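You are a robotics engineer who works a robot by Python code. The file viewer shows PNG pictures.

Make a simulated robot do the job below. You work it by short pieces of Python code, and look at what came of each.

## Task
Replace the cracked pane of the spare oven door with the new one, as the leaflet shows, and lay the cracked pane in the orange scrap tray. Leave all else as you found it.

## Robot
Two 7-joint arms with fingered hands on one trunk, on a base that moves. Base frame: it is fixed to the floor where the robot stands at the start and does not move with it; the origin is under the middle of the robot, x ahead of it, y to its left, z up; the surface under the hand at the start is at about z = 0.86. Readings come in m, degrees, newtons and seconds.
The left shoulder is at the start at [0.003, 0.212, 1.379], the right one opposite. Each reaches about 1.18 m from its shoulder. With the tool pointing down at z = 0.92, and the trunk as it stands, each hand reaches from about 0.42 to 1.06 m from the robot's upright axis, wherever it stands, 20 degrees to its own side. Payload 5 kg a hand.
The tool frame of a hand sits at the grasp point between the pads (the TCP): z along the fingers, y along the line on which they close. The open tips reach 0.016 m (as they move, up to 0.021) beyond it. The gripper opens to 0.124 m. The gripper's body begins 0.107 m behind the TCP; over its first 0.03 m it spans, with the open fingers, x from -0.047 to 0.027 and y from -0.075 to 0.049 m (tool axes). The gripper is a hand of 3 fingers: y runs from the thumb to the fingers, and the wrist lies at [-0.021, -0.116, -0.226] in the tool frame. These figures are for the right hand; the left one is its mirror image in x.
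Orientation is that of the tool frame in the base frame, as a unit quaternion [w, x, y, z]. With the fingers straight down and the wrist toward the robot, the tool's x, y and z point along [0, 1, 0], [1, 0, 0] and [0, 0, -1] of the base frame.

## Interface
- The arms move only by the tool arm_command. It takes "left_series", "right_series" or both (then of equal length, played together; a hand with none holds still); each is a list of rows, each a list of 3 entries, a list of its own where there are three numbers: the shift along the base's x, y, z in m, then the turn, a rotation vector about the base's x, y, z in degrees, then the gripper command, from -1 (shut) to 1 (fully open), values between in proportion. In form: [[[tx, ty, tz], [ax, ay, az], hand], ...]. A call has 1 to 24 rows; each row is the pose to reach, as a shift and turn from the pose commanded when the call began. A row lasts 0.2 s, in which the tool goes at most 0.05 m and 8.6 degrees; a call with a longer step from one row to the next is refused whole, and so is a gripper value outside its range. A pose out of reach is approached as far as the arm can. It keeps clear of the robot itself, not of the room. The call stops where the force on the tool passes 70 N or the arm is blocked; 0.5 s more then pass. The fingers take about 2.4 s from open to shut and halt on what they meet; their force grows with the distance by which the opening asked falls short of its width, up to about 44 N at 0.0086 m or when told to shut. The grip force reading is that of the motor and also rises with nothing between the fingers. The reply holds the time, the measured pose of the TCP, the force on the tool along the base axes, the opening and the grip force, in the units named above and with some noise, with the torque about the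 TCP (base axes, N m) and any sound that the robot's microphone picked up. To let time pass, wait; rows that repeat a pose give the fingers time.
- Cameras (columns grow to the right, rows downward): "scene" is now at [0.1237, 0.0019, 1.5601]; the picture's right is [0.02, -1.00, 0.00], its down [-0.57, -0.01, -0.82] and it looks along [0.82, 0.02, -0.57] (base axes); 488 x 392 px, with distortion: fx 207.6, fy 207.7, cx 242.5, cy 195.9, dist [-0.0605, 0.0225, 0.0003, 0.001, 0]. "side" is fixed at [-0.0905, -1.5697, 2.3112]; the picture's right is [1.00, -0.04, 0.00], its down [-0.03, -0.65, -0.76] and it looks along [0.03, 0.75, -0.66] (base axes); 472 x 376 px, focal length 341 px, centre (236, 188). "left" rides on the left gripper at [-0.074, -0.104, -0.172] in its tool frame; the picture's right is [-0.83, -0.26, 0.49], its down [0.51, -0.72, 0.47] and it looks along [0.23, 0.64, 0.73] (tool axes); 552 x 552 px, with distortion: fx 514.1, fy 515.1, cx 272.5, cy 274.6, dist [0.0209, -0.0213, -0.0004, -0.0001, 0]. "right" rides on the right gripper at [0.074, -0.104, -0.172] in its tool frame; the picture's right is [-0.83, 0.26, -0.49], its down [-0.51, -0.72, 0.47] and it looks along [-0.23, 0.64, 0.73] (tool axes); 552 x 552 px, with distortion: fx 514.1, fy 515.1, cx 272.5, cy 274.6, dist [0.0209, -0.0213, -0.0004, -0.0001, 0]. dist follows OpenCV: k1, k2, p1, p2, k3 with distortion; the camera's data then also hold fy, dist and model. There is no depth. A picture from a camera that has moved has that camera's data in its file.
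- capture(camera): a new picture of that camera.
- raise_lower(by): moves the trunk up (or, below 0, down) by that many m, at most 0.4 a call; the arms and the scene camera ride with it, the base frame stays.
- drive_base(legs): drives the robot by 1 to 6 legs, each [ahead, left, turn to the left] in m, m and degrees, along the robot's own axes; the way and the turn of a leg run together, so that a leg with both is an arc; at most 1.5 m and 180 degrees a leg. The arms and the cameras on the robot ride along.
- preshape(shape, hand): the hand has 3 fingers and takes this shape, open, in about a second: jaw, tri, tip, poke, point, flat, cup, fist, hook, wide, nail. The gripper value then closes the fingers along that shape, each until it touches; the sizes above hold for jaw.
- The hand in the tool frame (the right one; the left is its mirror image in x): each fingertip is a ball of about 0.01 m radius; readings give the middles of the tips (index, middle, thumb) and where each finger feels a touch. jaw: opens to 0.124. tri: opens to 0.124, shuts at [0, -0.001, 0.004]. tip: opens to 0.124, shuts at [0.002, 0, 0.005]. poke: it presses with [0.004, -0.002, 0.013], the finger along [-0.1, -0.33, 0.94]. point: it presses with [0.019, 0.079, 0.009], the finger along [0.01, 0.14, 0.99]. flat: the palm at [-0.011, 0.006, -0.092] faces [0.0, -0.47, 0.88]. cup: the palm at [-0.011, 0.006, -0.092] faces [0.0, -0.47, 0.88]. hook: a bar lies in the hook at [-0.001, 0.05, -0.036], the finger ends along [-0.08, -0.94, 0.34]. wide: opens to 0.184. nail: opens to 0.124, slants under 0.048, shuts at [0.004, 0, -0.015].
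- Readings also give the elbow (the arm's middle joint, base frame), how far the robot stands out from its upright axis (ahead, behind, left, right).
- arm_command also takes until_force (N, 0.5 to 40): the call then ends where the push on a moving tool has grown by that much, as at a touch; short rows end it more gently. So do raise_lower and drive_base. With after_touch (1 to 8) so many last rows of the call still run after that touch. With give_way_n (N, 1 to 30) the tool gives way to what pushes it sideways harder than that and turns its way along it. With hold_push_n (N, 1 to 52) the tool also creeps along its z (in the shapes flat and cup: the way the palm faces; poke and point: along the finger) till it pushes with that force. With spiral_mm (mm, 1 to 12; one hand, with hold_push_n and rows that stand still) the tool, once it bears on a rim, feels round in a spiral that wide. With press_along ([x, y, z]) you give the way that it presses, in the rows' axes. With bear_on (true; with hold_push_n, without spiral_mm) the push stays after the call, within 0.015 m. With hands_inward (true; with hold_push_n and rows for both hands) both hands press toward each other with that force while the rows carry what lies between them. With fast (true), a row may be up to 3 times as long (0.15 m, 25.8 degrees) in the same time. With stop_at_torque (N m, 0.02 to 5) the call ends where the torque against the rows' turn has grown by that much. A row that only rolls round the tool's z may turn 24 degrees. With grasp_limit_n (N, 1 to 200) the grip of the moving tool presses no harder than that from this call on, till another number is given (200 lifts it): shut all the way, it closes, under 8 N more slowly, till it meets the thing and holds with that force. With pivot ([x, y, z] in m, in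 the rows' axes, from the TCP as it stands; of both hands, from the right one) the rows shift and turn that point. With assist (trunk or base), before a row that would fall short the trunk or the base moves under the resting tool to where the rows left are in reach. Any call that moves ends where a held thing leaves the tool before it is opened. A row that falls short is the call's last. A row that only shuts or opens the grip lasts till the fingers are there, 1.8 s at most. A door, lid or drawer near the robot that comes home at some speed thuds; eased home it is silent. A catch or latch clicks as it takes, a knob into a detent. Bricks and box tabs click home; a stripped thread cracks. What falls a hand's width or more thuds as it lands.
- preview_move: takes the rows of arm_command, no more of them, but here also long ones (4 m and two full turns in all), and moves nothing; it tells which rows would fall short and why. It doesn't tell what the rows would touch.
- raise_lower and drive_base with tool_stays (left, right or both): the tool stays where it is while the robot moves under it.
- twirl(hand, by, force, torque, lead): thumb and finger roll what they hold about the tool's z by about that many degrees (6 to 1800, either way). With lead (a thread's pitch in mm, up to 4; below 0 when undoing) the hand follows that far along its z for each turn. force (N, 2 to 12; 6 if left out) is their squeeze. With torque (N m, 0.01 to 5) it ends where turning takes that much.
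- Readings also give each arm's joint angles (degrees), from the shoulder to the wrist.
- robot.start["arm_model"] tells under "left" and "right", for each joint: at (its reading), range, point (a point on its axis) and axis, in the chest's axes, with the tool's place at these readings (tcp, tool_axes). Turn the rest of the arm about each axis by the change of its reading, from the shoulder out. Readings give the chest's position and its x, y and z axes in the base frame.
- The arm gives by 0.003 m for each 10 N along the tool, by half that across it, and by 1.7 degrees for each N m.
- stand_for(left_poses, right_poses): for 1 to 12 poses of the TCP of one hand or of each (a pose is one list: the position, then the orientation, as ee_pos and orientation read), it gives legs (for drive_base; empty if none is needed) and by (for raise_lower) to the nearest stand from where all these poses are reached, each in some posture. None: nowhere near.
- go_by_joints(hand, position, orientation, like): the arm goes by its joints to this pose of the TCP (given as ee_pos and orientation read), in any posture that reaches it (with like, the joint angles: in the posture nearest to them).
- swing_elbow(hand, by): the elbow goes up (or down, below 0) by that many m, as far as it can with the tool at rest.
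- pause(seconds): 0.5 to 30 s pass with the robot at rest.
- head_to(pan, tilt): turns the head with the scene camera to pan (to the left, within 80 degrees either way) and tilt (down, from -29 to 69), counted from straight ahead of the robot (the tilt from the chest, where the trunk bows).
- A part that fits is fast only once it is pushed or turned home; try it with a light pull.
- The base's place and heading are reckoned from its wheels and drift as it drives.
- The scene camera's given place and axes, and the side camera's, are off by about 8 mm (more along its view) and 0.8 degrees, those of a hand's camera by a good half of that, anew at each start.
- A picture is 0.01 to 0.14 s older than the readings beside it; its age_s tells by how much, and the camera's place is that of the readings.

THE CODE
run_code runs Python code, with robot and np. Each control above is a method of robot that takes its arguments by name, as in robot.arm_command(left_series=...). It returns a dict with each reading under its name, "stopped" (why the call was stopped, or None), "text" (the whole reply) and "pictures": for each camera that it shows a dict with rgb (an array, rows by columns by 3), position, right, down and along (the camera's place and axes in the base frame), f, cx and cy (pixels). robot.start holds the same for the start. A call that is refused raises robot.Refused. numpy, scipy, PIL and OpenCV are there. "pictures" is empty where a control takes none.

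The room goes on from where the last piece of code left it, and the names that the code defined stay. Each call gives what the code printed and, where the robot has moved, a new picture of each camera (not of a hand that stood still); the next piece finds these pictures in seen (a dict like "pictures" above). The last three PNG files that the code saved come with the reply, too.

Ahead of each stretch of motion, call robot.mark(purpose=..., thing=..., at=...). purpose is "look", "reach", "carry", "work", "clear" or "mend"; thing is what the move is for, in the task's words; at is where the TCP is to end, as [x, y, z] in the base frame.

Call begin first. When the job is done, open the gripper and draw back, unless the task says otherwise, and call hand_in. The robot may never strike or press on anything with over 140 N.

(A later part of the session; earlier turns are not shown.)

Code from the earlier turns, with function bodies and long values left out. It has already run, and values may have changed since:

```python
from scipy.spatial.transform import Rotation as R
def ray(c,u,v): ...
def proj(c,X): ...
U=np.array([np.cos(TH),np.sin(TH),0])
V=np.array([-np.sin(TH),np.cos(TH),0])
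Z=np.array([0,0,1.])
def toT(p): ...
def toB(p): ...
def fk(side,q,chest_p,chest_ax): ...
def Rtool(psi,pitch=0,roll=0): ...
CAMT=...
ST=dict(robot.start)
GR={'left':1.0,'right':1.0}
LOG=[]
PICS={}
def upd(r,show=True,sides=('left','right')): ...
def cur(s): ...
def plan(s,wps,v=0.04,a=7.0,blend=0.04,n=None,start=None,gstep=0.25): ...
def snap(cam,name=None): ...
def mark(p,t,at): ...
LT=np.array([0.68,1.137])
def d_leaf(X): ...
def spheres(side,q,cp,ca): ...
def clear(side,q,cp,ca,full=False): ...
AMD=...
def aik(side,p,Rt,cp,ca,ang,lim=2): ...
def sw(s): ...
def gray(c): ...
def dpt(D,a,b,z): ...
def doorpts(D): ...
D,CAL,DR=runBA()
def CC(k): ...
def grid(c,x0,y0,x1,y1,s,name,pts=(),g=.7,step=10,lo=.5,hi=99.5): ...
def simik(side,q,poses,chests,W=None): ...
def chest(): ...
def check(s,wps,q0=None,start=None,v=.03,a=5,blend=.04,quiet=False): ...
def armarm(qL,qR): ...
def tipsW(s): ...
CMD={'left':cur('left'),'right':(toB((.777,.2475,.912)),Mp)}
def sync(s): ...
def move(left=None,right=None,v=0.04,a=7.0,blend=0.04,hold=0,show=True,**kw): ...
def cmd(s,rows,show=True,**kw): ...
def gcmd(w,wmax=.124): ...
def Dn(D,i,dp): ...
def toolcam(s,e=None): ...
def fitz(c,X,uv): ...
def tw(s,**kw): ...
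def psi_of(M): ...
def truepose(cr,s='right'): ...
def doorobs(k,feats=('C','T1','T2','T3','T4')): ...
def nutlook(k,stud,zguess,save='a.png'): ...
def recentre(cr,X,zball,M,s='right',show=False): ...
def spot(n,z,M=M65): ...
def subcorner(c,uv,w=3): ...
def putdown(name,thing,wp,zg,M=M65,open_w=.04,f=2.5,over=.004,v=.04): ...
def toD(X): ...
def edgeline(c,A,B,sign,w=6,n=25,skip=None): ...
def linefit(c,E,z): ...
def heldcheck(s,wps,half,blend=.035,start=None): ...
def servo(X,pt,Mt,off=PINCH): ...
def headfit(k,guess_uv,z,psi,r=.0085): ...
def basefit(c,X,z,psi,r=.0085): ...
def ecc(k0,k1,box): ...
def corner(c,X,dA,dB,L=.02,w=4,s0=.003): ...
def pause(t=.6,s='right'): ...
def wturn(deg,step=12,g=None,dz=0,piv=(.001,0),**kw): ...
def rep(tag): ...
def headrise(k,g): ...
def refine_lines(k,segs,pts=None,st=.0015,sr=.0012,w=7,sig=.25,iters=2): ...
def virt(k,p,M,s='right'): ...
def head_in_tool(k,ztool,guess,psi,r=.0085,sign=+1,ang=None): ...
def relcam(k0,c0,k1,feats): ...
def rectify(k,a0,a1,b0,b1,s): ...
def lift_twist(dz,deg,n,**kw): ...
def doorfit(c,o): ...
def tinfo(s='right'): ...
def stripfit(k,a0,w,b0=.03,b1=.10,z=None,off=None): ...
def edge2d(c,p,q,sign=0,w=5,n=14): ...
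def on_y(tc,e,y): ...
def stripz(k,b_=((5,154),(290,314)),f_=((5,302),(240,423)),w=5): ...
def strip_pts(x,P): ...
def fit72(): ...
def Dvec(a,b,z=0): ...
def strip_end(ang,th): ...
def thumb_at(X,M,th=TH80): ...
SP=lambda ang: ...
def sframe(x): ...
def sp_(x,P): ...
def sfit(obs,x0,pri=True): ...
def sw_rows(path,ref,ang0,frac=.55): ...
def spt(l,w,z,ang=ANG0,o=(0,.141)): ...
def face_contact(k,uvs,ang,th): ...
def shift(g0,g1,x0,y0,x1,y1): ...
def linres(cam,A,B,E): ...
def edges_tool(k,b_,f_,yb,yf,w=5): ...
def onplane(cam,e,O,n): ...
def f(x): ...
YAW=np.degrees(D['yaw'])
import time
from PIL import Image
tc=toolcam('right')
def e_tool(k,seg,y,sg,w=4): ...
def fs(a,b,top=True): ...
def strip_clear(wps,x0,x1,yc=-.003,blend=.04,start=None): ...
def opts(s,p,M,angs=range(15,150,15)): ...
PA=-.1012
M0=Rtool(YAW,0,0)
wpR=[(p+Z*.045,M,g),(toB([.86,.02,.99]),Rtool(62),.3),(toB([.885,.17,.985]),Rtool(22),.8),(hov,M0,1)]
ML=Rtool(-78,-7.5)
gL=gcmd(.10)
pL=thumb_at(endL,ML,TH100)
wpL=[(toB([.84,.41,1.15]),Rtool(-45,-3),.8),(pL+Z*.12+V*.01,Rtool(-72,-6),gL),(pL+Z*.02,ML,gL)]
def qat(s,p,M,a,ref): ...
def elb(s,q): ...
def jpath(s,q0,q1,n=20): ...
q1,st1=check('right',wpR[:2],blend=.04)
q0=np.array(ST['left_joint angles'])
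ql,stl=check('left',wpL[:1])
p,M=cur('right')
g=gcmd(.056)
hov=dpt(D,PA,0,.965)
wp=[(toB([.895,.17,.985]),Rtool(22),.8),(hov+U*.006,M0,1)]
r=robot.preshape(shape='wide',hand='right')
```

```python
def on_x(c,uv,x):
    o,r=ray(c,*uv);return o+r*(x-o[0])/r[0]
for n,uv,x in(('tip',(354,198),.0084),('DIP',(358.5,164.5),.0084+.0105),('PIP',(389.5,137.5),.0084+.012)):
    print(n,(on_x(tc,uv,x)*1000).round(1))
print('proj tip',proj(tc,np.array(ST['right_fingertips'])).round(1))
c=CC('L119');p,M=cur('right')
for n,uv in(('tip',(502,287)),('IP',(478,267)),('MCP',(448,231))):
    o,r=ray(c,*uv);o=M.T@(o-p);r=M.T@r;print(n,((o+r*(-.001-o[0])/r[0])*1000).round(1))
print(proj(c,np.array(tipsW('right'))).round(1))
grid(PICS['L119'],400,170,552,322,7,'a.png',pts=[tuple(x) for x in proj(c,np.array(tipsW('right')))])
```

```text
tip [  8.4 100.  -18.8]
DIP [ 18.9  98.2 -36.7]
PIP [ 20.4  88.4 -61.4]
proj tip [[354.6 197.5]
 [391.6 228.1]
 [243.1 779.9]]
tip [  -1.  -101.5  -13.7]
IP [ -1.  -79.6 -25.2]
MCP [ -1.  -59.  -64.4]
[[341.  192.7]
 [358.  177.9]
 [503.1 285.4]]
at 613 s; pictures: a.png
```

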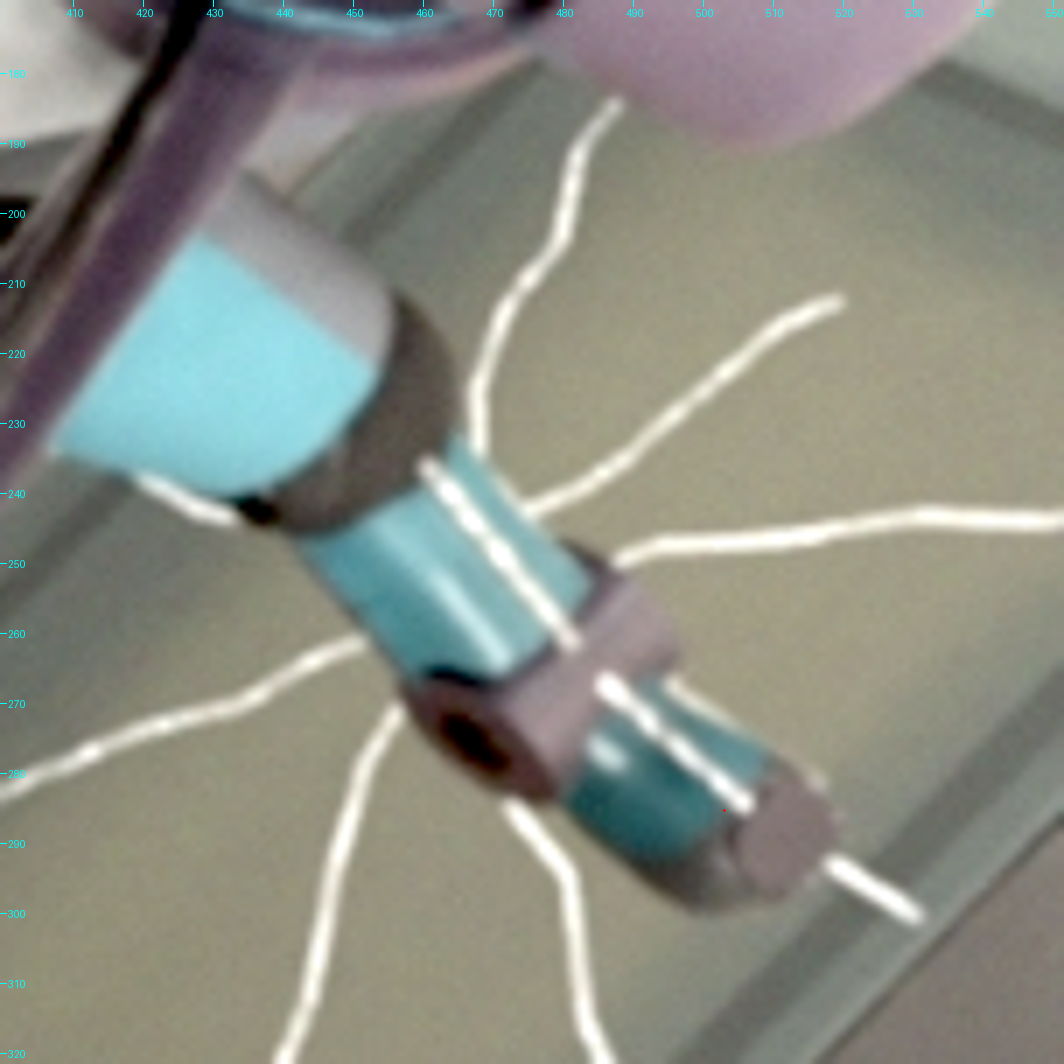

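```python
for dz in(.10,.13,.16):
    wpL=[(toB([.84,.41,1.15]),Rtool(-45,-3),.8),(pL+Z*dz+V*.008,Rtool(-74,-6),gL)]
    ql,stl=check('left',wpL)
    for a in(65,75):
        q=qat('left',*stl,a,ql)
        print('  ',dz,a,'elbow dz',(elb('left',q)-elb('left',ql))[2].round(3),[round(clear('left',qat('left',*stl,x,ql),*chest()),3) for x in(35,45,55,65,75)]);qq,_=check('left',[(pL+Z*.02,ML,gL),(pL,ML,gL)],q0=q,start=stl)
        print('   arm-arm',armarm(q,ST['right_joint angles']),armarm(qq,ST['right_joint angles']))
```

```text
check left {'leaf': (-0.004, 'fore'), 'rear': (0.117, 'palm'), 'left': (0.036, 'wrist'), 'shelf': (0.07, 'fore')} margin [115.0, 39.0, 124.0, 27.0, 92.0, 6.0, 102.0] swivel 28 q [54.0, 16.0, -23.0, 69.0, 72.0, -98.0, -70.0]
   0.1 65 elbow dz 0.104 [np.float64(0.009), np.float64(0.028), np.float64(0.038), np.float64(0.024), np.float64(0.008)]
check left {'leaf': (0.027, 'fore'), 'rear': (0.117, 'fore'), 'left': (0.027, 'upper'), 'shelf': (0.195, 'wrist')} margin [102.0, 49.0, 86.0, 57.0, 61.0, 39.0, 91.0] swivel 65 q [64.0, 26.0, -61.0, 59.0, 103.0, -75.0, -81.0]
   arm-arm (0.035, 'finger', 'palm') (0.062, 'finger', 'finger')
   0.1 75 elbow dz 0.141 [np.float64(0.009), np.float64(0.028), np.float64(0.038), np.float64(0.024), np.float64(0.008)]
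check left {'leaf': (0.035, 'fore'), 'rear': (0.117, 'fore'), 'left': (0.012, 'upper'), 'shelf': (0.194, 'wrist')} margin [97.0, 51.0, 75.0, 57.0, 52.0, 44.0, 90.0] swivel 74 q [69.0, 28.0, -72.0, 59.0, 112.0, -70.0, -82.0]
   arm-arm (0.035, 'finger', 'palm') (0.062, 'finger', 'finger')
check left {'leaf': (0.003, 'fore'), 'rear': (0.117, 'palm'), 'left': (0.036, 'wrist'), 'shelf': (0.068, 'wrist')} margin [115.0, 39.0, 125.0, 27.0, 92.0, 6.0, 104.0] swivel 27 q [55.0, 16.0, -22.0, 70.0, 72.0, -100.0, -68.0]
   0.13 65 elbow dz 0.107 [np.float64(0.018), np.float64(0.038), np.float64(0.036), np.float64(0.018), np.float64(0.003)]
check left {'leaf': (0.027, 'fore'), 'rear': (0.117, 'fore'), 'left': (0.021, 'upper'), 'shelf': (0.165, 'wrist')} margin [101.0, 49.0, 86.0, 57.0, 61.0, 38.0, 91.0] swivel 65 q [64.0, 26.0, -61.0, 59.0, 103.0, -75.0, -81.0]
   arm-arm (0.032, 'finger', 'palm') (0.062, 'finger', 'finger')
   0.13 75 elbow dz 0.145 [np.float64(0.018), np.float64(0.038), np.float64(0.036), np.float64(0.018), np.float64(0.003)]
check left {'leaf': (0.035, 'fore'), 'rear': (0.117, 'fore'), 'left': (0.006, 'upper'), 'shelf': (0.165, 'wrist')} margin [95.0, 51.0, 75.0, 57.0, 52.0, 43.0, 90.0] swivel 75 q [69.0, 28.0, -72.0, 59.0, 112.0, -70.0, -82.0]
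   arm-arm (0.032, 'finger', 'palm') (0.062, 'finger', 'finger')
check left {'leaf': (0.014, 'fore'), 'rear': (0.117, 'palm'), 'left': (0.036, 'wrist'), 'shelf': (0.066, 'wrist')} margin [113.0, 39.0, 125.0, 27.0, 91.0, 6.0, 107.0] swivel 27 q [57.0, 16.0, -22.0, 72.0, 73.0, -101.0, -65.0]
   0.16 65 elbow dz 0.111 [np.float64(0.031), np.float64(0.039), np.float64(0.033), np.float64(0.013), np.float64(-0.002)]
check left {'leaf': (0.028, 'fore'), 'rear': (0.117, 'fore'), 'left': (0.016, 'upper'), 'shelf': (0.136, 'wrist')} margin [99.0, 49.0, 85.0, 57.0, 61.0, 37.0, 91.0] swivel 65 q [64.0, 26.0, -62.0, 59.0, 103.0, -75.0, -81.0]
   arm-arm (0.029, 'finger', 'palm') (0.062, 'finger', 'finger')
   0.16 75 elbow dz 0.149 [np.float64(0.031), np.float64(0.039), np.float64(0.033), np.float64(0.013), np.float64(-0.002)]
check left {'leaf': (0.035, 'fore'), 'rear': (0.117, 'fore'), 'left': (0.0, 'upper'), 'shelf': (0.136, 'wrist')} margin [93.0, 51.0, 74.0, 57.0, 52.0, 42.0, 89.0] swivel 75 q [69.0, 28.0, -73.0, 59.0, 112.0, -70.0, -83.0]
   arm-arm (0.029, 'finger', 'palm') (0.062, 'finger', 'finger')
at 613 s; pictures: none, as the robot has not moved
```

```python
def pathq(s,wps,q0=None,start=None,blend=.04):
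    pl=plan(s,wps,.03,5,blend,start=start);return simik(s,ST[s+'_joint angles'] if q0 is None else q0,[x[:2] for x in pl],[chest()]*len(pl))
wpL=[(toB([.84,.415,1.16]),Rtool(-45,-3),.8),(pL+Z*.16+V*.01,Rtool(-74,-6),gL)]
print(min(armarm(q,ST['right_joint angles']) for q in pathq('left',wpL)))
mark('reach','cracked pane',pL)
r=move(left=wpL,v=.04);snap('left','L120')
r=robot.swing_elbow(hand='left',by=.10);upd(r,True,('left',));print('swivel',sw('left'))
wp=[(pL+Z*.025,ML,gL)];check('left',wp)
r=move(left=wp,v=.035);tinfo('left');print('swivel',sw('left'))
snap('left','L121');snap('right','R121');snap('scene','S121')
Image.fromarray(PICS['L120']['rgb']).resize((1104,1104),Image.BICUBIC).save('a.png')
Image.fromarray(PICS['L121']['rgb']).resize((1104,1104),Image.BICUBIC).save('b.png')
```

```text
(0.031, 'finger', 'palm')
t 615.8 stopped: None {}
  left T [0.8919 0.3871 1.0654] F [ 0.   0.3 -1.2] w 0.1024 gf 4.6 q [58.4, 19.1, -26.5, 72.3, 78.0, -98.3, -64.2] elb [0.458 0.488 1.124]
t 617.5 stopped: stopped (left hand): the arm was blocked; the commanded pose is now the measured one {}
  left T [0.8917 0.3851 1.0631] F [ 0.4 -0.4  0.4] w 0.1026 gf 0.2 q [70.7, 31.6, -56.6, 72.4, 101.5, -80.2, -64.1] elb [0.435 0.568 1.213]
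swivel 62.3
check left {'leaf': (0.03, 'fore'), 'rear': (0.117, 'wrist'), 'left': (0.018, 'upper'), 'shelf': (0.129, 'wrist')} margin [100.0, 50.0, 89.0, 60.0, 63.0, 35.0, 94.0] swivel 62 q [64.0, 27.0, -58.0, 62.0, 101.0, -77.0, -78.0]
t 619.7 stopped: None {}
  left T [0.8934 0.3765 0.9314] F [-0.3 -0.5 -0.5] w 0.1026 gf 0.0 q [63.9, 27.3, -57.7, 63.2, 100.6, -77.2, -77.2] elb [0.44  0.535 1.159]
  tips [[-7.9, 59.7, 5.3], [15.7, 61.0, 5.5], [-0.2, -61.1, 4.0]] touch rel None torque [ 0.01 -0.02 -0.01]
swivel 62.0
at 620 s; pictures: scene, left, side, a.png, b.png
```

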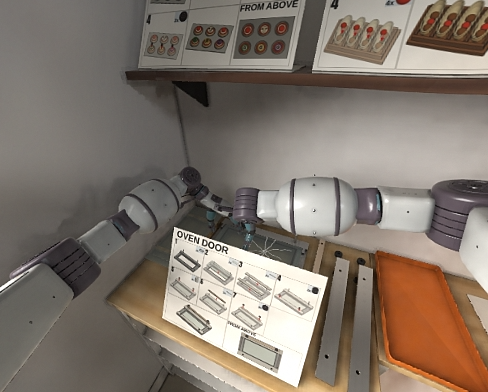

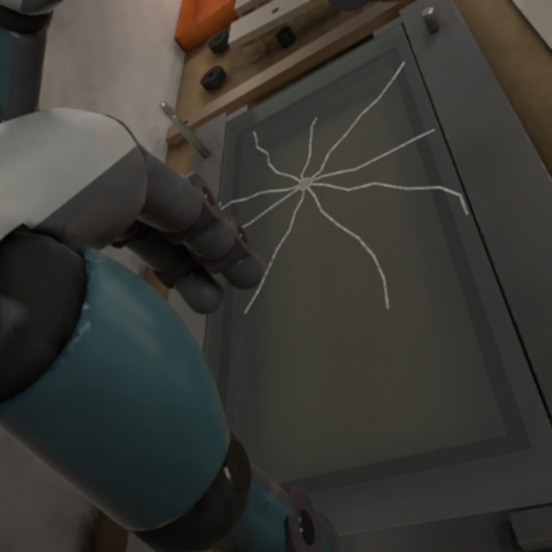

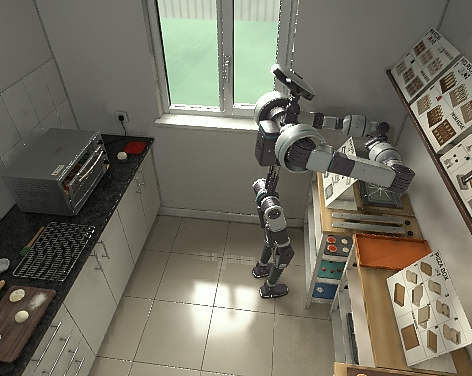

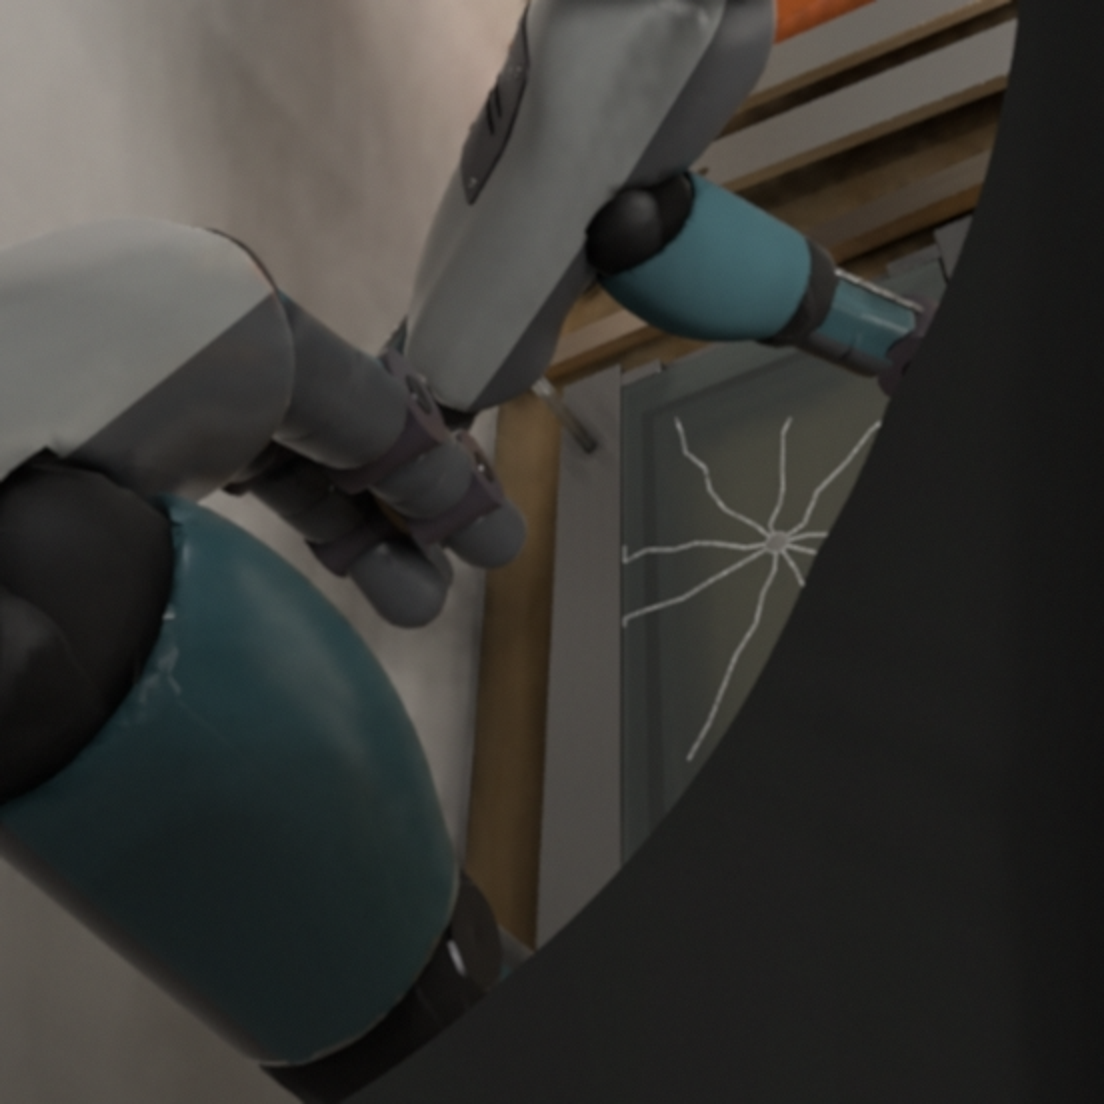

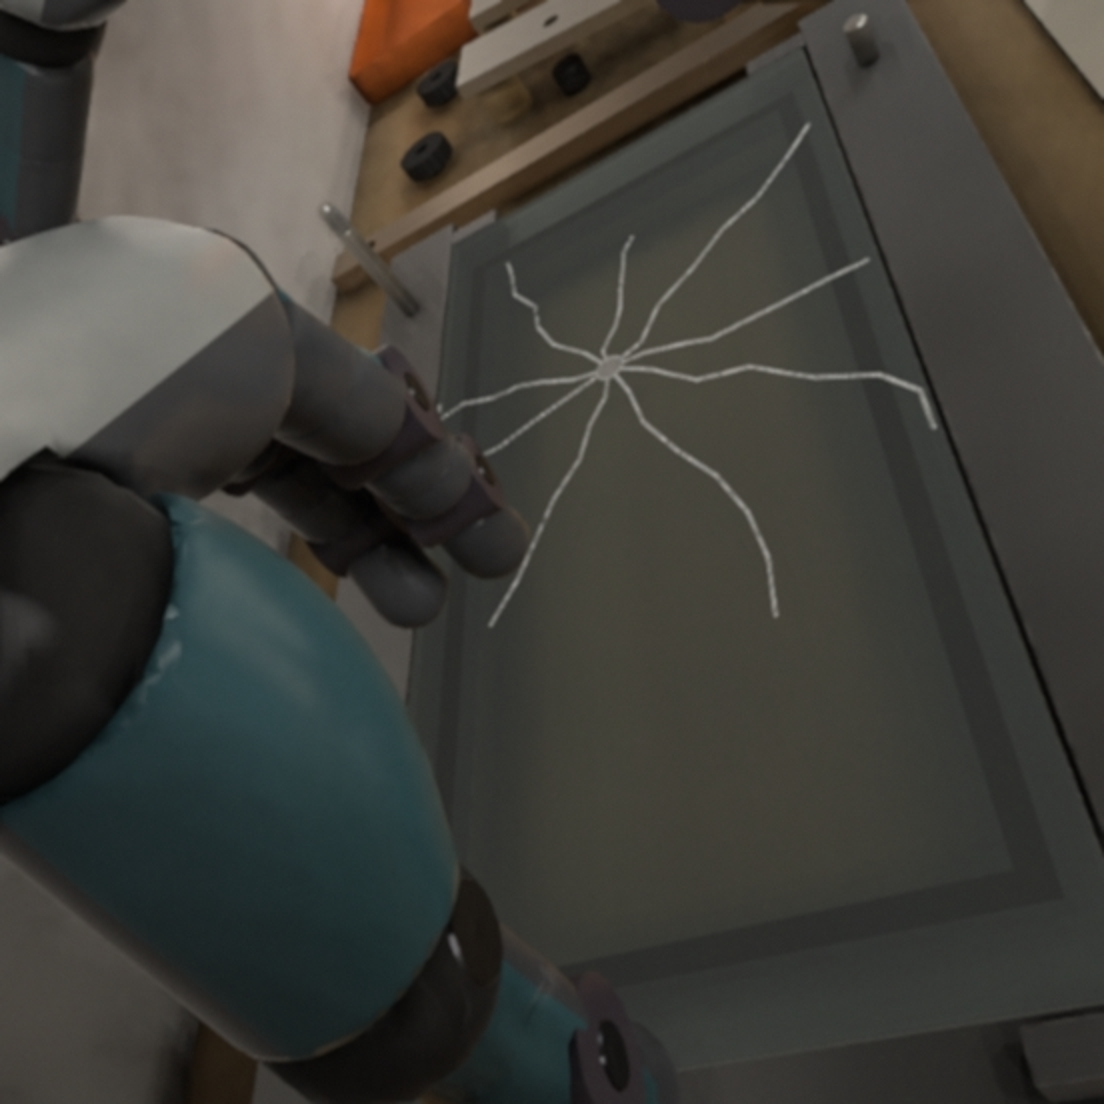

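```python
sync('left')
g0,g1=gray(PICS['S119']).astype(np.float32),gray(PICS['S121']).astype(np.float32)
print('leaflet',shift(g0,g1,175,265,300,335),'tray',shift(g0,g1,370,330,420,375))
print(LOG[-3]['text'][:1500])
c=CC('L120');p,M=cur('right')
for n,uv in(('CMC',(322,112)),('MCP',(405,147)),('IP',(456,176))):
    o,r=ray(c,*uv);o=M.T@(o-p);r=M.T@r;print(n,[((o+r*(x-o[0])/r[0])*1000).round(1) for x in(0,.008,.016)])
c2=CC('L119')
for n,u1,u2 in(('CMC',(322,112),(392,197)),('MCP',(405,147),(449,230)),('IP',(457,176),(479,265))):
    (o1,r1),(o2,r2)=ray(c,*u1),ray(c2,*u2);t=np.linalg.lstsq(np.c_[r1,-r2],o2-o1,rcond=None)[0];A,B=o1+r1*t[0],o2+r2*t[1];print(n,(M.T@((A+B)/2-p)*1000).round(1),'miss',np.linalg.norm(A-B).round(4))
grid(PICS['L120'],280,60,510,230,5,'a.png',pts=[tuple(x) for x in proj(c,np.array(tipsW('right')))])
```

```text
leaflet (0.967, array([ 0.02, -0.04])) tray (0.978, array([ 0.09, -0.22]))
clock: 615.8
left_ee_pos: [0.9456, 0.2263, 1.0654]
left_orientation: [0.056, 0.997, 0.053, 0.006]
left_force: [0.1, 0.3, -1.2]
left_wrist_torque: [0.02, -0.02, -0.02]
left_grip_width: 0.1024
left_gripper_force: 4.6
left_shape: jaw
left_fingertips: [[-0.0076, 0.0617, 0.005], [0.0157, 0.061, 0.0055], [0.0, -0.0595, 0.0038]]
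left_joint angles: [58.4, 19.1, -26.5, 72.3, 78.0, -98.3, -64.2]
left_elbow: [0.5355, 0.4014, 1.1241]
right_ee_pos: [0.9147, 0.0893, 0.9677]
right_orientation: [0.002, 0.772, 0.636, 0.002]
right_force: [0.2, 0.1, 0.8]
right_wrist_torque: [0.01, -0.03, 0.0]
right_grip_width: 0.1836
right_gripper_force: 0.1
right_shape: wide
right_fingertips: [[0.0076, 0.1014, -0.0185], [-0.0156, 0.1006, -0.0171], [0.0001, -0.1039, -0.0202]]
right_joint angles: [84.9, 28.8, -98.3, 102.1, 39.9, -86.1, 103.4]
right_elbow: [0.7429, -0.3365, 1.2877]
left joints allow a turn about the tool's z of: [110.0, -130.0]
trunk travel left (down, up): [-0.565, -0.001]
robot x, y, heading: [0.2297, -0.0214, 12.0]
stands out: [0.836, 0.26, 0.441, 0.489]
chest position: [0.2184, -0.028, 1.3819]
chest axes: [[0.972, 0.2062, -0.1129], [-0.2075, 0.9782, 0.0], [0.1105, 0.0234, 0.9936]]
head pan, tilt: [1.1, 34.8]
stops so far: 2
CMC [array([   0. ,  -31.3, -109.4]), array([   8. ,  -33.7, -114.4]), array([  16. ,  -36. , -119.4])]
MCP [array([  0. , -61. , -66.7]), array([  8. , -62.3, -73.1]), array([ 16. , -63.7, -79.5])]
IP [array([  0. , -79.4, -32.3]), array([  8. , -80.1, -39.9]), array([ 16. , -80.8, -47.5])]
CMC [  16.3  -35.9 -119.8] miss 0.0005
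MCP [ -2.1 -59.8 -66.2] miss 0.0027
IP [ -2.7 -79.6 -29.6] miss 0.0003
at 620 s; pictures: a.png
```

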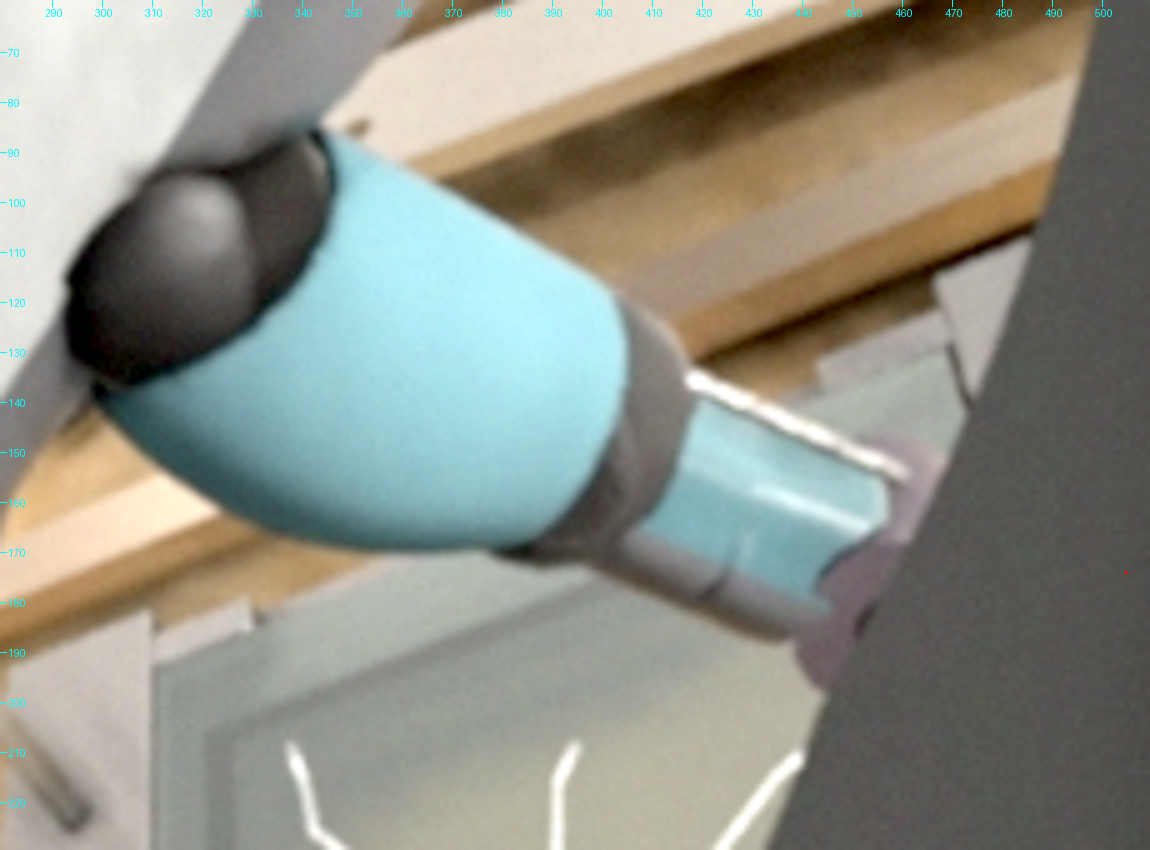

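```python
print(AMD['right']['rg'].tolist(),AMD['left']['rg'].tolist())
FIN=np.array([-.004,.0605,.0053]);THM=np.array([0,-.061,.004])
def hR(c,phi,pit=7.5,dl=0):
    e=np.cos(np.radians(phi))*U+np.sin(np.radians(phi))*V;M=Rtool(phi+dl,pit);return c+e*.183-M@FIN,M
def hL(c,phi,dl=0,pit=-7.5):
    e=np.cos(np.radians(phi))*U+np.sin(np.radians(phi))*V;M=Rtool(phi+dl,pit);return c-e*.183-M@THM,M
def camfore(s,q,ch):
    X,r,nm=spheres(s,q,*ch);i=nm.index('cam');f=[j for j,n in enumerate(nm) if n=='fore'][:10]
    return float((np.linalg.norm(X[f]-X[i],axis=1)-r[f]-r[i]).min())
def row(s,pm,ch,flip,angs=(15,30,45,60,75,90,105,120)):
    o=[]
    for a in angs:
        qs=[q for q in aik(s,*pm,*ch,a) if (q[5]>0)==flip and q[1]<95]
        o.append('    -     ' if not qs else '%6.3f/%-3d'%(clear(s,qs[0],*ch),np.minimum(qs[0]-AMD[s]['rg'][:,0],AMD[s]['rg'][:,1]-qs[0]).min()))
    return ' '.join(o)
keys={'door':(dpt(D,PA,0,.883),-91.2),'door up':(dpt(D,PA,0,1.0),-91.2),'mid':(toB([.87,0,1.0]),-91),'turn':(toB([.86,-.25,.97]),-45),'tray':(toB([.86,-.32,.88]),0),'new':(toB([.85,.5435,.885]),0),'new turn':(toB([.85,.46,.96]),-35)}
ch=chest()
for k,(c,phi) in keys.items():
    print(k);print('  R norm',row('right',hR(c,phi),ch,False));print('  R flip',row('right',hR(c,phi),ch,True));print('  L     ',row('left',hL(c,phi,12 if phi<-60 else 0),ch,False))
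```

```text
[[-66.0, 170.0], [-23.0, 147.0], [-147.0, 147.0], [2.0, 144.0], [-164.0, 164.0], [-115.0, 115.0], [-172.0, 172.0]] [[-66.0, 170.0], [-23.0, 147.0], [-147.0, 147.0], [2.0, 144.0], [-164.0, 164.0], [-115.0, 115.0], [-172.0, 172.0]]
door
  R norm     -          -          -          -          -          -          -          -     
  R flip     -          -          -          -          -       0.075/9    0.075/19   0.027/20 
  L      -0.050/14  -0.021/21   0.003/29   0.020/36   0.032/44   0.030/37   0.030/21   0.040/4  
door up
  R norm     -          -          -          -          -          -          -          -     
  R flip     -          -          -          -          -       0.075/2    0.024/13  -0.017/21 
  L      -0.031/7   -0.002/15   0.026/24   0.038/32   0.013/40   0.002/36   0.004/21   0.021/4  
mid
  R norm     -          -          -          -          -       0.082/2    0.068/3    0.021/2  
  R flip     -          -          -          -          -       0.082/2    0.068/15   0.021/8  
  L      -0.067/15  -0.066/25  -0.045/35  -0.016/41   0.017/44   0.052/45   0.073/29   0.088/8  
turn
  R norm  0.050/6    0.050/6    0.050/9    0.050/15   0.050/22   0.050/30   0.050/22      -     
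  R flip     -          -       0.050/3    0.050/14   0.050/22   0.050/30   0.050/22      -     
  L      -0.013/13  -0.019/19  -0.023/24  -0.023/26  -0.011/27   0.007/25   0.002/22  -0.009/16 
tray
  R norm -0.001/26  -0.001/30  -0.001/36  -0.001/43  -0.001/44  -0.001/44  -0.001/44      -     
  R flip     -          -      -0.001/11  -0.001/21  -0.001/29  -0.001/33  -0.001/36      -     
  L          -          -       0.038/2       -          -          -          -          -     
new
  R norm     -          -          -          -          -          -          -          -     
  R flip     -          -          -          -          -          -          -          -     
  L      -0.010/38  -0.012/38  -0.013/38  -0.012/38  -0.052/38  -0.086/38  -0.102/38  -0.099/12 
new turn
  R norm -0.048/9   -0.049/7   -0.036/8    0.013/11   0.041/16   0.041/22   0.041/24   0.041/21 
  R flip     -          -          -       0.013/11   0.041/16   0.041/22   0.041/24   0.041/21 
  L      -0.073/19  -0.074/29  -0.074/40  -0.075/48  -0.075/48  -0.095/48  -0.102/37  -0.093/11
at 620 s; pictures: none, as the robot has not moved
```

```python
print('base now',ST['robot x, y, heading'],toT([*ST['robot x, y, heading'][:2],0]))
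ca0=np.array(ST['chest axes']);cp0=np.array(ST['chest position']);bx,by,bh=ST['robot x, y, heading']
def chest2(u,v,hd):
    Rz=R.from_euler('z',hd-bh,degrees=True).as_matrix()
    return toB((u,v,0))+Rz@(cp0-np.array([bx,by,0])),(Rz@ca0.T).T
def sph2(side,q,ch):
    t,T,pts,axs=fk(side,q,*ch);X=[];r=[];nm=[]
    def add(p,rr,n):X.append(p);r.append(rr);nm.append(n)
    for f in np.linspace(0,1,8): add(pts[1]+(pts[3]-pts[1])*f,.062,'upper')
    for f in np.linspace(0,1,13): add(pts[3]+(pts[5]-pts[3])*f,.07 if .4<f<.8 else .052 if f<.8 else .046,'fore')
    e1=np.cross(axs[5],axs[4]);e1/=np.linalg.norm(e1);e2=np.cross(axs[5],e1)
    for f in(-.03,.03):
        for a in np.arange(0,6.28,.785): add(pts[5]+axs[5]*f+.036*(np.cos(a)*e1+np.sin(a)*e2),.014,'wrist')
    add(pts[6],.035,'wr2');add(t+T@CAMT[side][0],.022,'cam');m=1 if side=='right' else -1
    for y,z in((-.045,-.135),(0,-.115),(.03,-.09)): add(t+T@np.array([-.005*m,y,z]),.03,'palm')
    for x in(.009,-.016):
        for y,z in((.0605,.005),(.066,-.02),(.064,-.045)): add(t+T@np.array([x*m,y,z]),.012,'finger')
    for y,z in((-.061,.004),(-.058,-.025),(-.05,-.06)): add(t+T@np.array([0,y,z]),.013,'thumb')
    return toT(np.array(X)),np.array(r),nm
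def d_leaf2(X):
    "board plus the two rear struts"
    d=d_leaf(X);A=np.array([.713,.865]);e=LT-A;a=X[:,[0,2]]-A;t=np.clip(a@e/(e@e),0,1);dd=np.linalg.norm(a-t[:,None]*e,axis=1)
    dv=np.minimum(np.abs(X[:,1]-.005),np.abs(X[:,1]-.423))-.005
    return np.minimum(d,np.hypot(dd,np.maximum(dv,0)))
def clr2(side,q,ch,full=False):
    X,r,nm=sph2(side,q,ch);i=nm.index('cam');f=slice(8,19)
    Dd={'leaf':d_leaf2(X)-r,'rear':1.06-X[:,0]-r,'left':.645-X[:,1]-r,'shelf':np.hypot(np.maximum(0,.83-X[:,0]),np.maximum(0,1.465-X[:,2]))-r}
    o={k:(round(float(v.min()),3),nm[int(v.argmin())]) for k,v in Dd.items()}
    o['self']=(round(float((np.linalg.norm(X[f]-X[i],axis=1)-r[f]-r[i]).min()),3),'cam')
    if full: return o
    k=min(o,key=lambda k:o[k][0]);return o[k][0],k+':'+o[k][1]
def marg(s,q): rg=AMD[s]['rg'];return float(np.minimum(q-rg[:,0],rg[:,1]-q).min())
def best(s,pms,ch,flip,angs=range(15,136,10)):
    b=(-9,)
    for tag,pm in pms:
        for a in angs:
            for q in aik(s,*pm,*ch,a):
                if (q[5]>0)!=flip or q[1]>95: continue
                c_,w=clr2(s,q,ch);sc=min(c_,(marg(s,q)-4)*.003)
                if sc>b[0]: b=(round(sc,3),tag,a,w,int(marg(s,q)))
    return b
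KN={'new':(toB([.85,.5435,.885]),0),'t35':(toB([.85,.465,.96]),-35),'t65':(toB([.87,.36,.96]),-65),'door':(dpt(D,PA,0,.883),-91.2)}
t0=time.time()
for st in[(.23,.019,12),(.28,.1,12),(.28,.1,25),(.28,.2,0),(.28,.2,12),(.28,.2,25),(.22,.15,12),(.22,.25,0),(.22,.25,12)]:
    ch=chest2(*st);print(st)
    for k,(c,phi) in KN.items():
        print('   ',k,'Rflip',best('right',[(0,hR(c,phi))],ch,True),'Rnorm',best('right',[(0,hR(c,phi))],ch,False),'L',best('left',[(d,hL(c,phi,d)) for d in(0,15,30)],ch,False))
print(time.time()-t0)
```

```text
base now [0.2297, -0.0214, 12.0] [0.2299 0.0188 0.    ]
(0.23, 0.019, 12)
    new Rflip (-9,) Rnorm (-9,) L (0.03, 0, 35, 'leaf:cam', 38)
    t35 Rflip (0.033, 0, 75, 'rear:finger', 16) Rnorm (0.032, 0, 75, 'rear:finger', 16) L (-0.003, 30, 35, 'left:wrist', 41)
    t65 Rflip (0.044, 0, 105, 'shelf:upper', 18) Rnorm (0.044, 0, 105, 'shelf:upper', 18) L (-0.003, 30, 35, 'left:wrist', 37)
    door Rflip (0.048, 0, 105, 'self:cam', 19) Rnorm (-9,) L (0.018, 15, 105, 'self:cam', 21)
(0.28, 0.1, 12)
    new Rflip (0.002, 0, 65, 'left:cam', 15) Rnorm (0.002, 0, 135, 'left:cam', 10) L (0.03, 0, 25, 'leaf:cam', 26)
    t35 Rflip (0.033, 0, 85, 'rear:finger', 14) Rnorm (0.032, 0, 85, 'rear:finger', 14) L (-0.003, 30, 25, 'left:fore', 27)
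    t65 Rflip (0.035, 0, 105, 'shelf:upper', 18) Rnorm (0.03, 0, 105, 'shelf:upper', 13) L (-0.003, 30, 25, 'left:wrist', 30)
    door Rflip (0.049, 0, 105, 'shelf:upper', 20) Rnorm (-9,) L (0.001, 30, 45, 'self:cam', 43)
(0.28, 0.1, 25)
    new Rflip (0.002, 0, 65, 'left:cam', 14) Rnorm (0.001, 0, 65, 'left:cam', 29) L (0.03, 0, 25, 'leaf:cam', 32)
    t35 Rflip (0.033, 0, 95, 'rear:finger', 18) Rnorm (0.032, 0, 95, 'rear:finger', 18) L (-0.003, 30, 25, 'left:wrist', 34)
    t65 Rflip (0.03, 0, 105, 'shelf:upper', 17) Rnorm (0.018, 0, 95, 'shelf:upper', 9) L (-0.003, 30, 25, 'left:wrist', 32)
    door Rflip (0.05, 0, 105, 'shelf:upper', 20) Rnorm (-9,) L (0.007, 30, 55, 'self:cam', 38)
(0.28, 0.2, 0)
    new Rflip (0.002, 0, 75, 'left:cam', 21) Rnorm (0.002, 0, 115, 'left:cam', 17) L (0.028, 0, 15, 'left:fore', 14)
    t35 Rflip (0.033, 0, 85, 'rear:finger', 16) Rnorm (0.032, 0, 85, 'rear:finger', 16) L (-0.007, 30, 15, 'left:fore', 14)
    t65 Rflip (0.039, 0, 105, 'shelf:upper', 19) Rnorm (0.039, 0, 105, 'shelf:upper', 19) L (-0.007, 30, 15, 'left:fore', 24)
    door Rflip (0.05, 0, 105, 'rear:cam', 20) Rnorm (-0.0, 0, 85, 'leaf:fore', 3) L (-0.007, 30, 25, 'self:cam', 33)
(0.28, 0.2, 12)
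    new Rflip (0.002, 0, 75, 'left:cam', 21) Rnorm (0.001, 0, 75, 'left:cam', 33) L (0.027, 0, 15, 'left:fore', 19)
    t35 Rflip (0.033, 0, 95, 'rear:finger', 20) Rnorm (0.032, 0, 95, 'rear:finger', 20) L (-0.007, 30, 15, 'left:fore', 20)
    t65 Rflip (0.03, 0, 105, 'shelf:upper', 19) Rnorm (0.03, 0, 105, 'shelf:upper', 15) L (-0.006, 30, 15, 'left:fore', 26)
    door Rflip (0.049, 0, 105, 'shelf:upper', 20) Rnorm (-9,) L (-0.008, 30, 25, 'self:cam', 33)
(0.28, 0.2, 25)
    new Rflip (0.002, 0, 65, 'left:cam', 13) Rnorm (0.001, 0, 65, 'left:cam', 25) L (0.028, 0, 15, 'left:fore', 25)
    t35 Rflip (0.033, 0, 95, 'rear:finger', 18) Rnorm (0.032, 0, 95, 'rear:finger', 18) L (-0.006, 30, 15, 'left:fore', 26)
    t65 Rflip (0.027, 0, 105, 'shelf:upper', 18) Rnorm (0.019, 0, 105, 'shelf:upper', 10) L (-0.003, 30, 15, 'left:fore', 27)
    door Rflip (0.049, 0, 105, 'shelf:upper', 20) Rnorm (-9,) L (0.0, 30, 35, 'self:cam', 28)
(0.22, 0.15, 12)
    new Rflip (0.002, 0, 75, 'left:cam', 24) Rnorm (0.002, 0, 135, 'left:cam', 9) L (0.03, 0, 15, 'leaf:cam', 29)
    t35 Rflip (0.033, 0, 85, 'rear:finger', 18) Rnorm (0.032, 0, 85, 'rear:finger', 18) L (-0.003, 30, 15, 'left:wrist', 31)
    t65 Rflip (0.047, 0, 105, 'shelf:upper', 19) Rnorm (0.047, 0, 105, 'shelf:upper', 19) L (-0.003, 30, 15, 'left:wrist', 28)
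    door Rflip (0.05, 0, 105, 'rear:cam', 20) Rnorm (-0.0, 0, 85, 'leaf:fore', 3) L (-0.004, 30, 35, 'self:cam', 36)
(0.22, 0.25, 0)
    new Rflip (0.002, 0, 75, 'left:cam', 23) Rnorm (0.002, 0, 115, 'left:cam', 21) L (0.012, 0, 15, 'left:fore', 19)
    t35 Rflip (0.033, 0, 85, 'rear:finger', 20) Rnorm (0.032, 0, 85, 'rear:finger', 20) L (-0.02, 30, 15, 'left:fore', 19)
    t65 Rflip (0.054, 0, 105, 'shelf:upper', 22) Rnorm (0.054, 0, 105, 'shelf:upper', 22) L (-0.017, 30, 15, 'left:fore', 28)
    door Rflip (0.058, 0, 115, 'leaf:fore', 23) Rnorm (0.019, 0, 95, 'leaf:fore', 10) L (-0.011, 30, 15, 'self:cam', 30)
(0.22, 0.25, 12)
    new Rflip (0.002, 0, 75, 'left:cam', 22) Rnorm (0.001, 0, 75, 'left:cam', 36) L (0.012, 0, 15, 'left:fore', 24)
    t35 Rflip (0.033, 0, 85, 'rear:finger', 17) Rnorm (0.032, 0, 85, 'rear:finger', 17) L (-0.019, 30, 15, 'left:fore', 25)
    t65 Rflip (0.051, 0, 105, 'shelf:upper', 21) Rnorm (0.051, 0, 105, 'shelf:upper', 21) L (-0.015, 30, 15, 'left:fore', 30)
    door Rflip (0.051, 0, 105, 'leaf:fore', 21) Rnorm (0.007, 0, 95, 'leaf:fore', 6) L (-0.001, 30, 25, 'self:cam', 27)
5.878989934921265
at 620 s; pictures: none, as the robot has not moved
```

```python
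tl=toolcam('left')
print('tips px',proj(tl,np.array(PICS['L121']['st']['left_fingertips'])).round(1),proj(tl,np.array(PICS['L119']['st']['left_fingertips'])).round(1))
grid(PICS['L121'],230,432,380,552,6,'a.png')
grid(PICS['L119'],200,432,350,552,6,'b.png')
grid(PICS['R114'],200,432,350,552,6,'c.png')
print(proj(tc,np.array(PICS['R114']['st']['right_fingertips'])).round(1))
```

```text
tips px [[245.6 267.2]
 [206.1 290.4]
 [311.7 537.1]] [[240.2 248.3]
 [201.  273.9]
 [321.2 572.1]]
[[301.9 316.1]
 [343.9 340.1]
 [265.8 522.6]]
at 620 s; pictures: a.png, b.png, c.png
```

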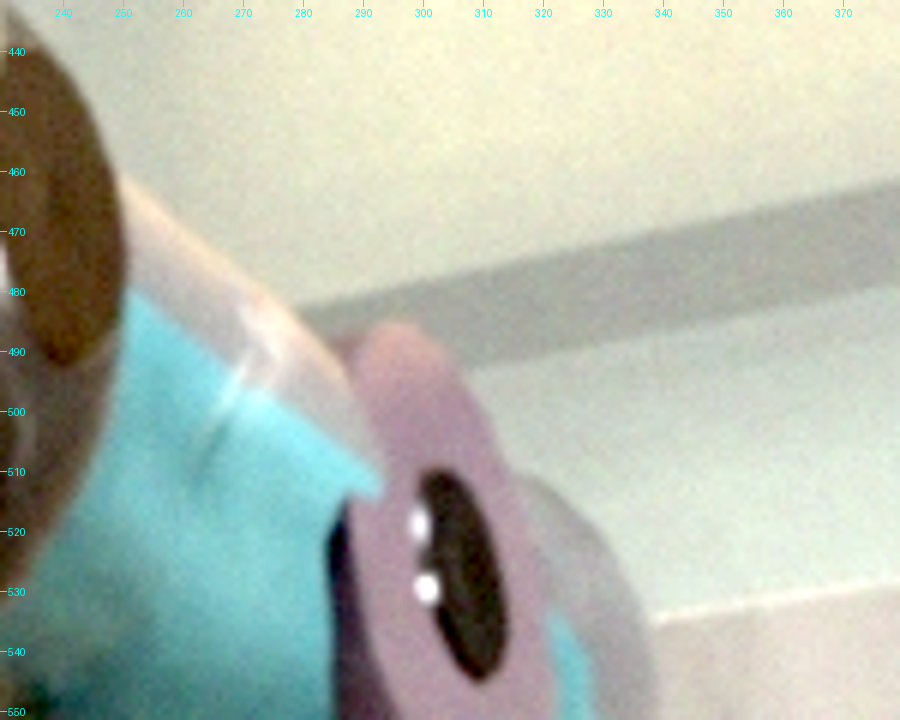

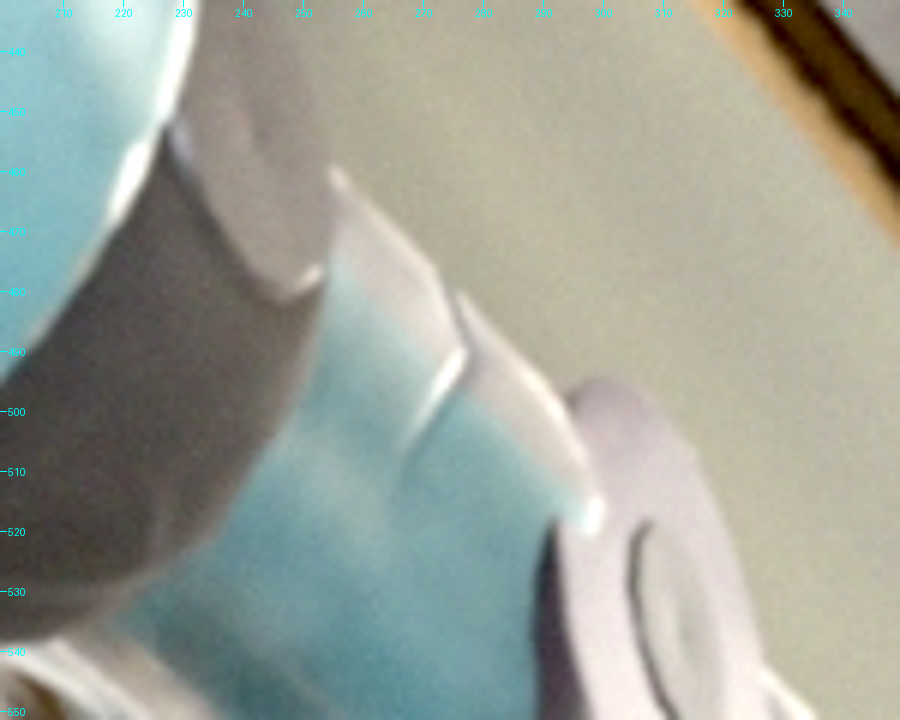

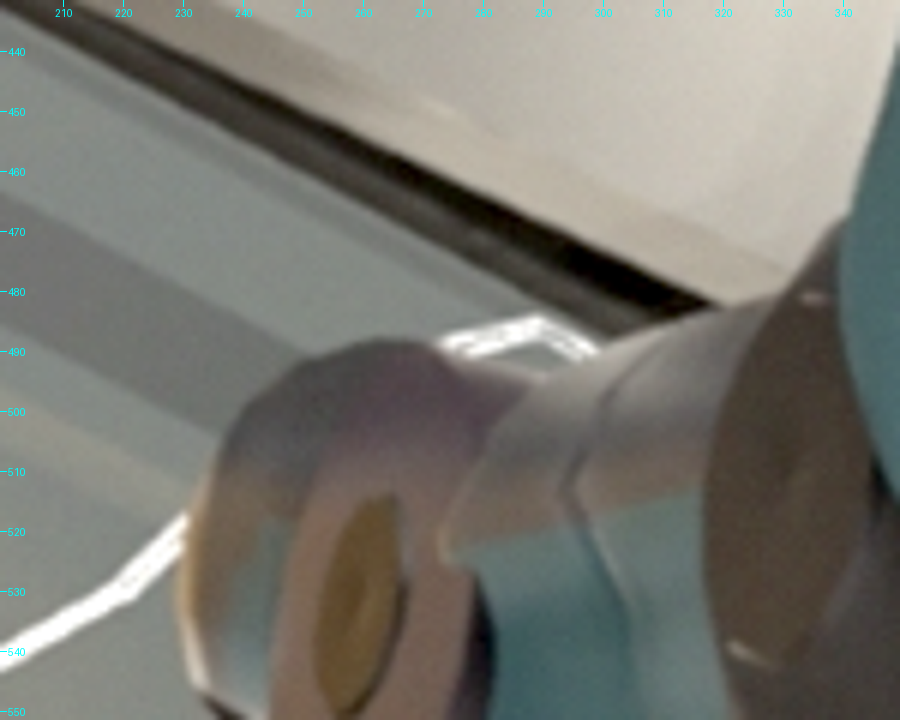

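```python
def thumb_ang(cam,uv,tip,sx,L=.027):
    o,r=ray(cam,*uv);ts=np.linspace(.1,.2,2001);Xs=o+ts[:,None]*r
    d=np.hypot(Xs[:,1]-tip[1],Xs[:,2]-tip[2]);i=np.argmin(np.abs(d-L)+(Xs[:,2]>tip[2]));X=Xs[i]
    return (X*1000).round(1),round(float(np.degrees(np.arctan2(X[1]-tip[1],tip[2]-X[2]))),1)
for k,cam,uv,s in(('L121',tl,(306,527.5),'left'),('L119',tl,(312,537),'left'),('R114',tc,(259,532),'right'),('R115',tc,(265.5,501),'right')):
    tip=np.array(PICS[k]['st'][s+'_fingertips'][2]);print(k,PICS[k]['st'][s+'_grip_width'],tip*1000,thumb_ang(cam,uv,tip,0))
print(robot.start.keys())
```

```text
L121 0.1026 [ -0.2 -61.1   4. ] (array([-10.6, -64.8, -22.7]), -8.0)
L119 0.1238 [ -0.8 -72.    1.6] (array([-12.5, -68.3, -25.2]), 7.8)
R114 0.0645 [ -0.6 -43.2   3.9] (array([ 12.4, -53.5, -21.1]), -22.3)
R115 0.037 [ -0.5 -32.    4.3] (array([ 12.3, -44.6, -19.6]), -27.7)
dict_keys(['stopped', 'text', 'clock', 'left_ee_pos', 'left_orientation', 'left_force', 'left_wrist_torque', 'left_grip_width', 'left_gripper_force', 'left_shape', 'left_fingertips', 'left_joint angles', 'left_elbow', 'right_ee_pos', 'right_orientation', 'right_force', 'right_wrist_torque', 'right_grip_width', 'right_gripper_force', 'right_shape', 'right_fingertips', 'right_joint angles', 'right_elbow', 'trunk travel left (down, up)', 'robot x, y, heading', 'stands out', 'chest position', 'chest axes', 'head pan, tilt', 'pictures', 'arm_model'])
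at 620 s; pictures: none, as the robot has not moved
```

```python
c=CC('L121');dp=doorpts(D)
pts=[tuple(proj(c,v)[0]) for k,v in dp.items()]+[tuple(proj(c,dpt(D,a,b,z))[0])+('yellow',) for a,b,z in[(x,.175,.8847) for x in np.linspace(-.18,-.06,7)]+[(-.1845,x,.885) for x in np.linspace(-.18,.17,15)]+[(-.018,x,.885) for x in np.linspace(-.18,0,8)]]
grid(PICS['L121'],150,0,552,552,2,'a.png',pts=pts,step=20)
print([toD(t).round(4) for t in tipsW('left')])
```

```text
[array([-0.0815,  0.0687,  0.9338]), array([-0.0582,  0.0729,  0.934 ]), array([-0.1019,  0.1872,  0.9195])]
at 620 s; pictures: a.png
```

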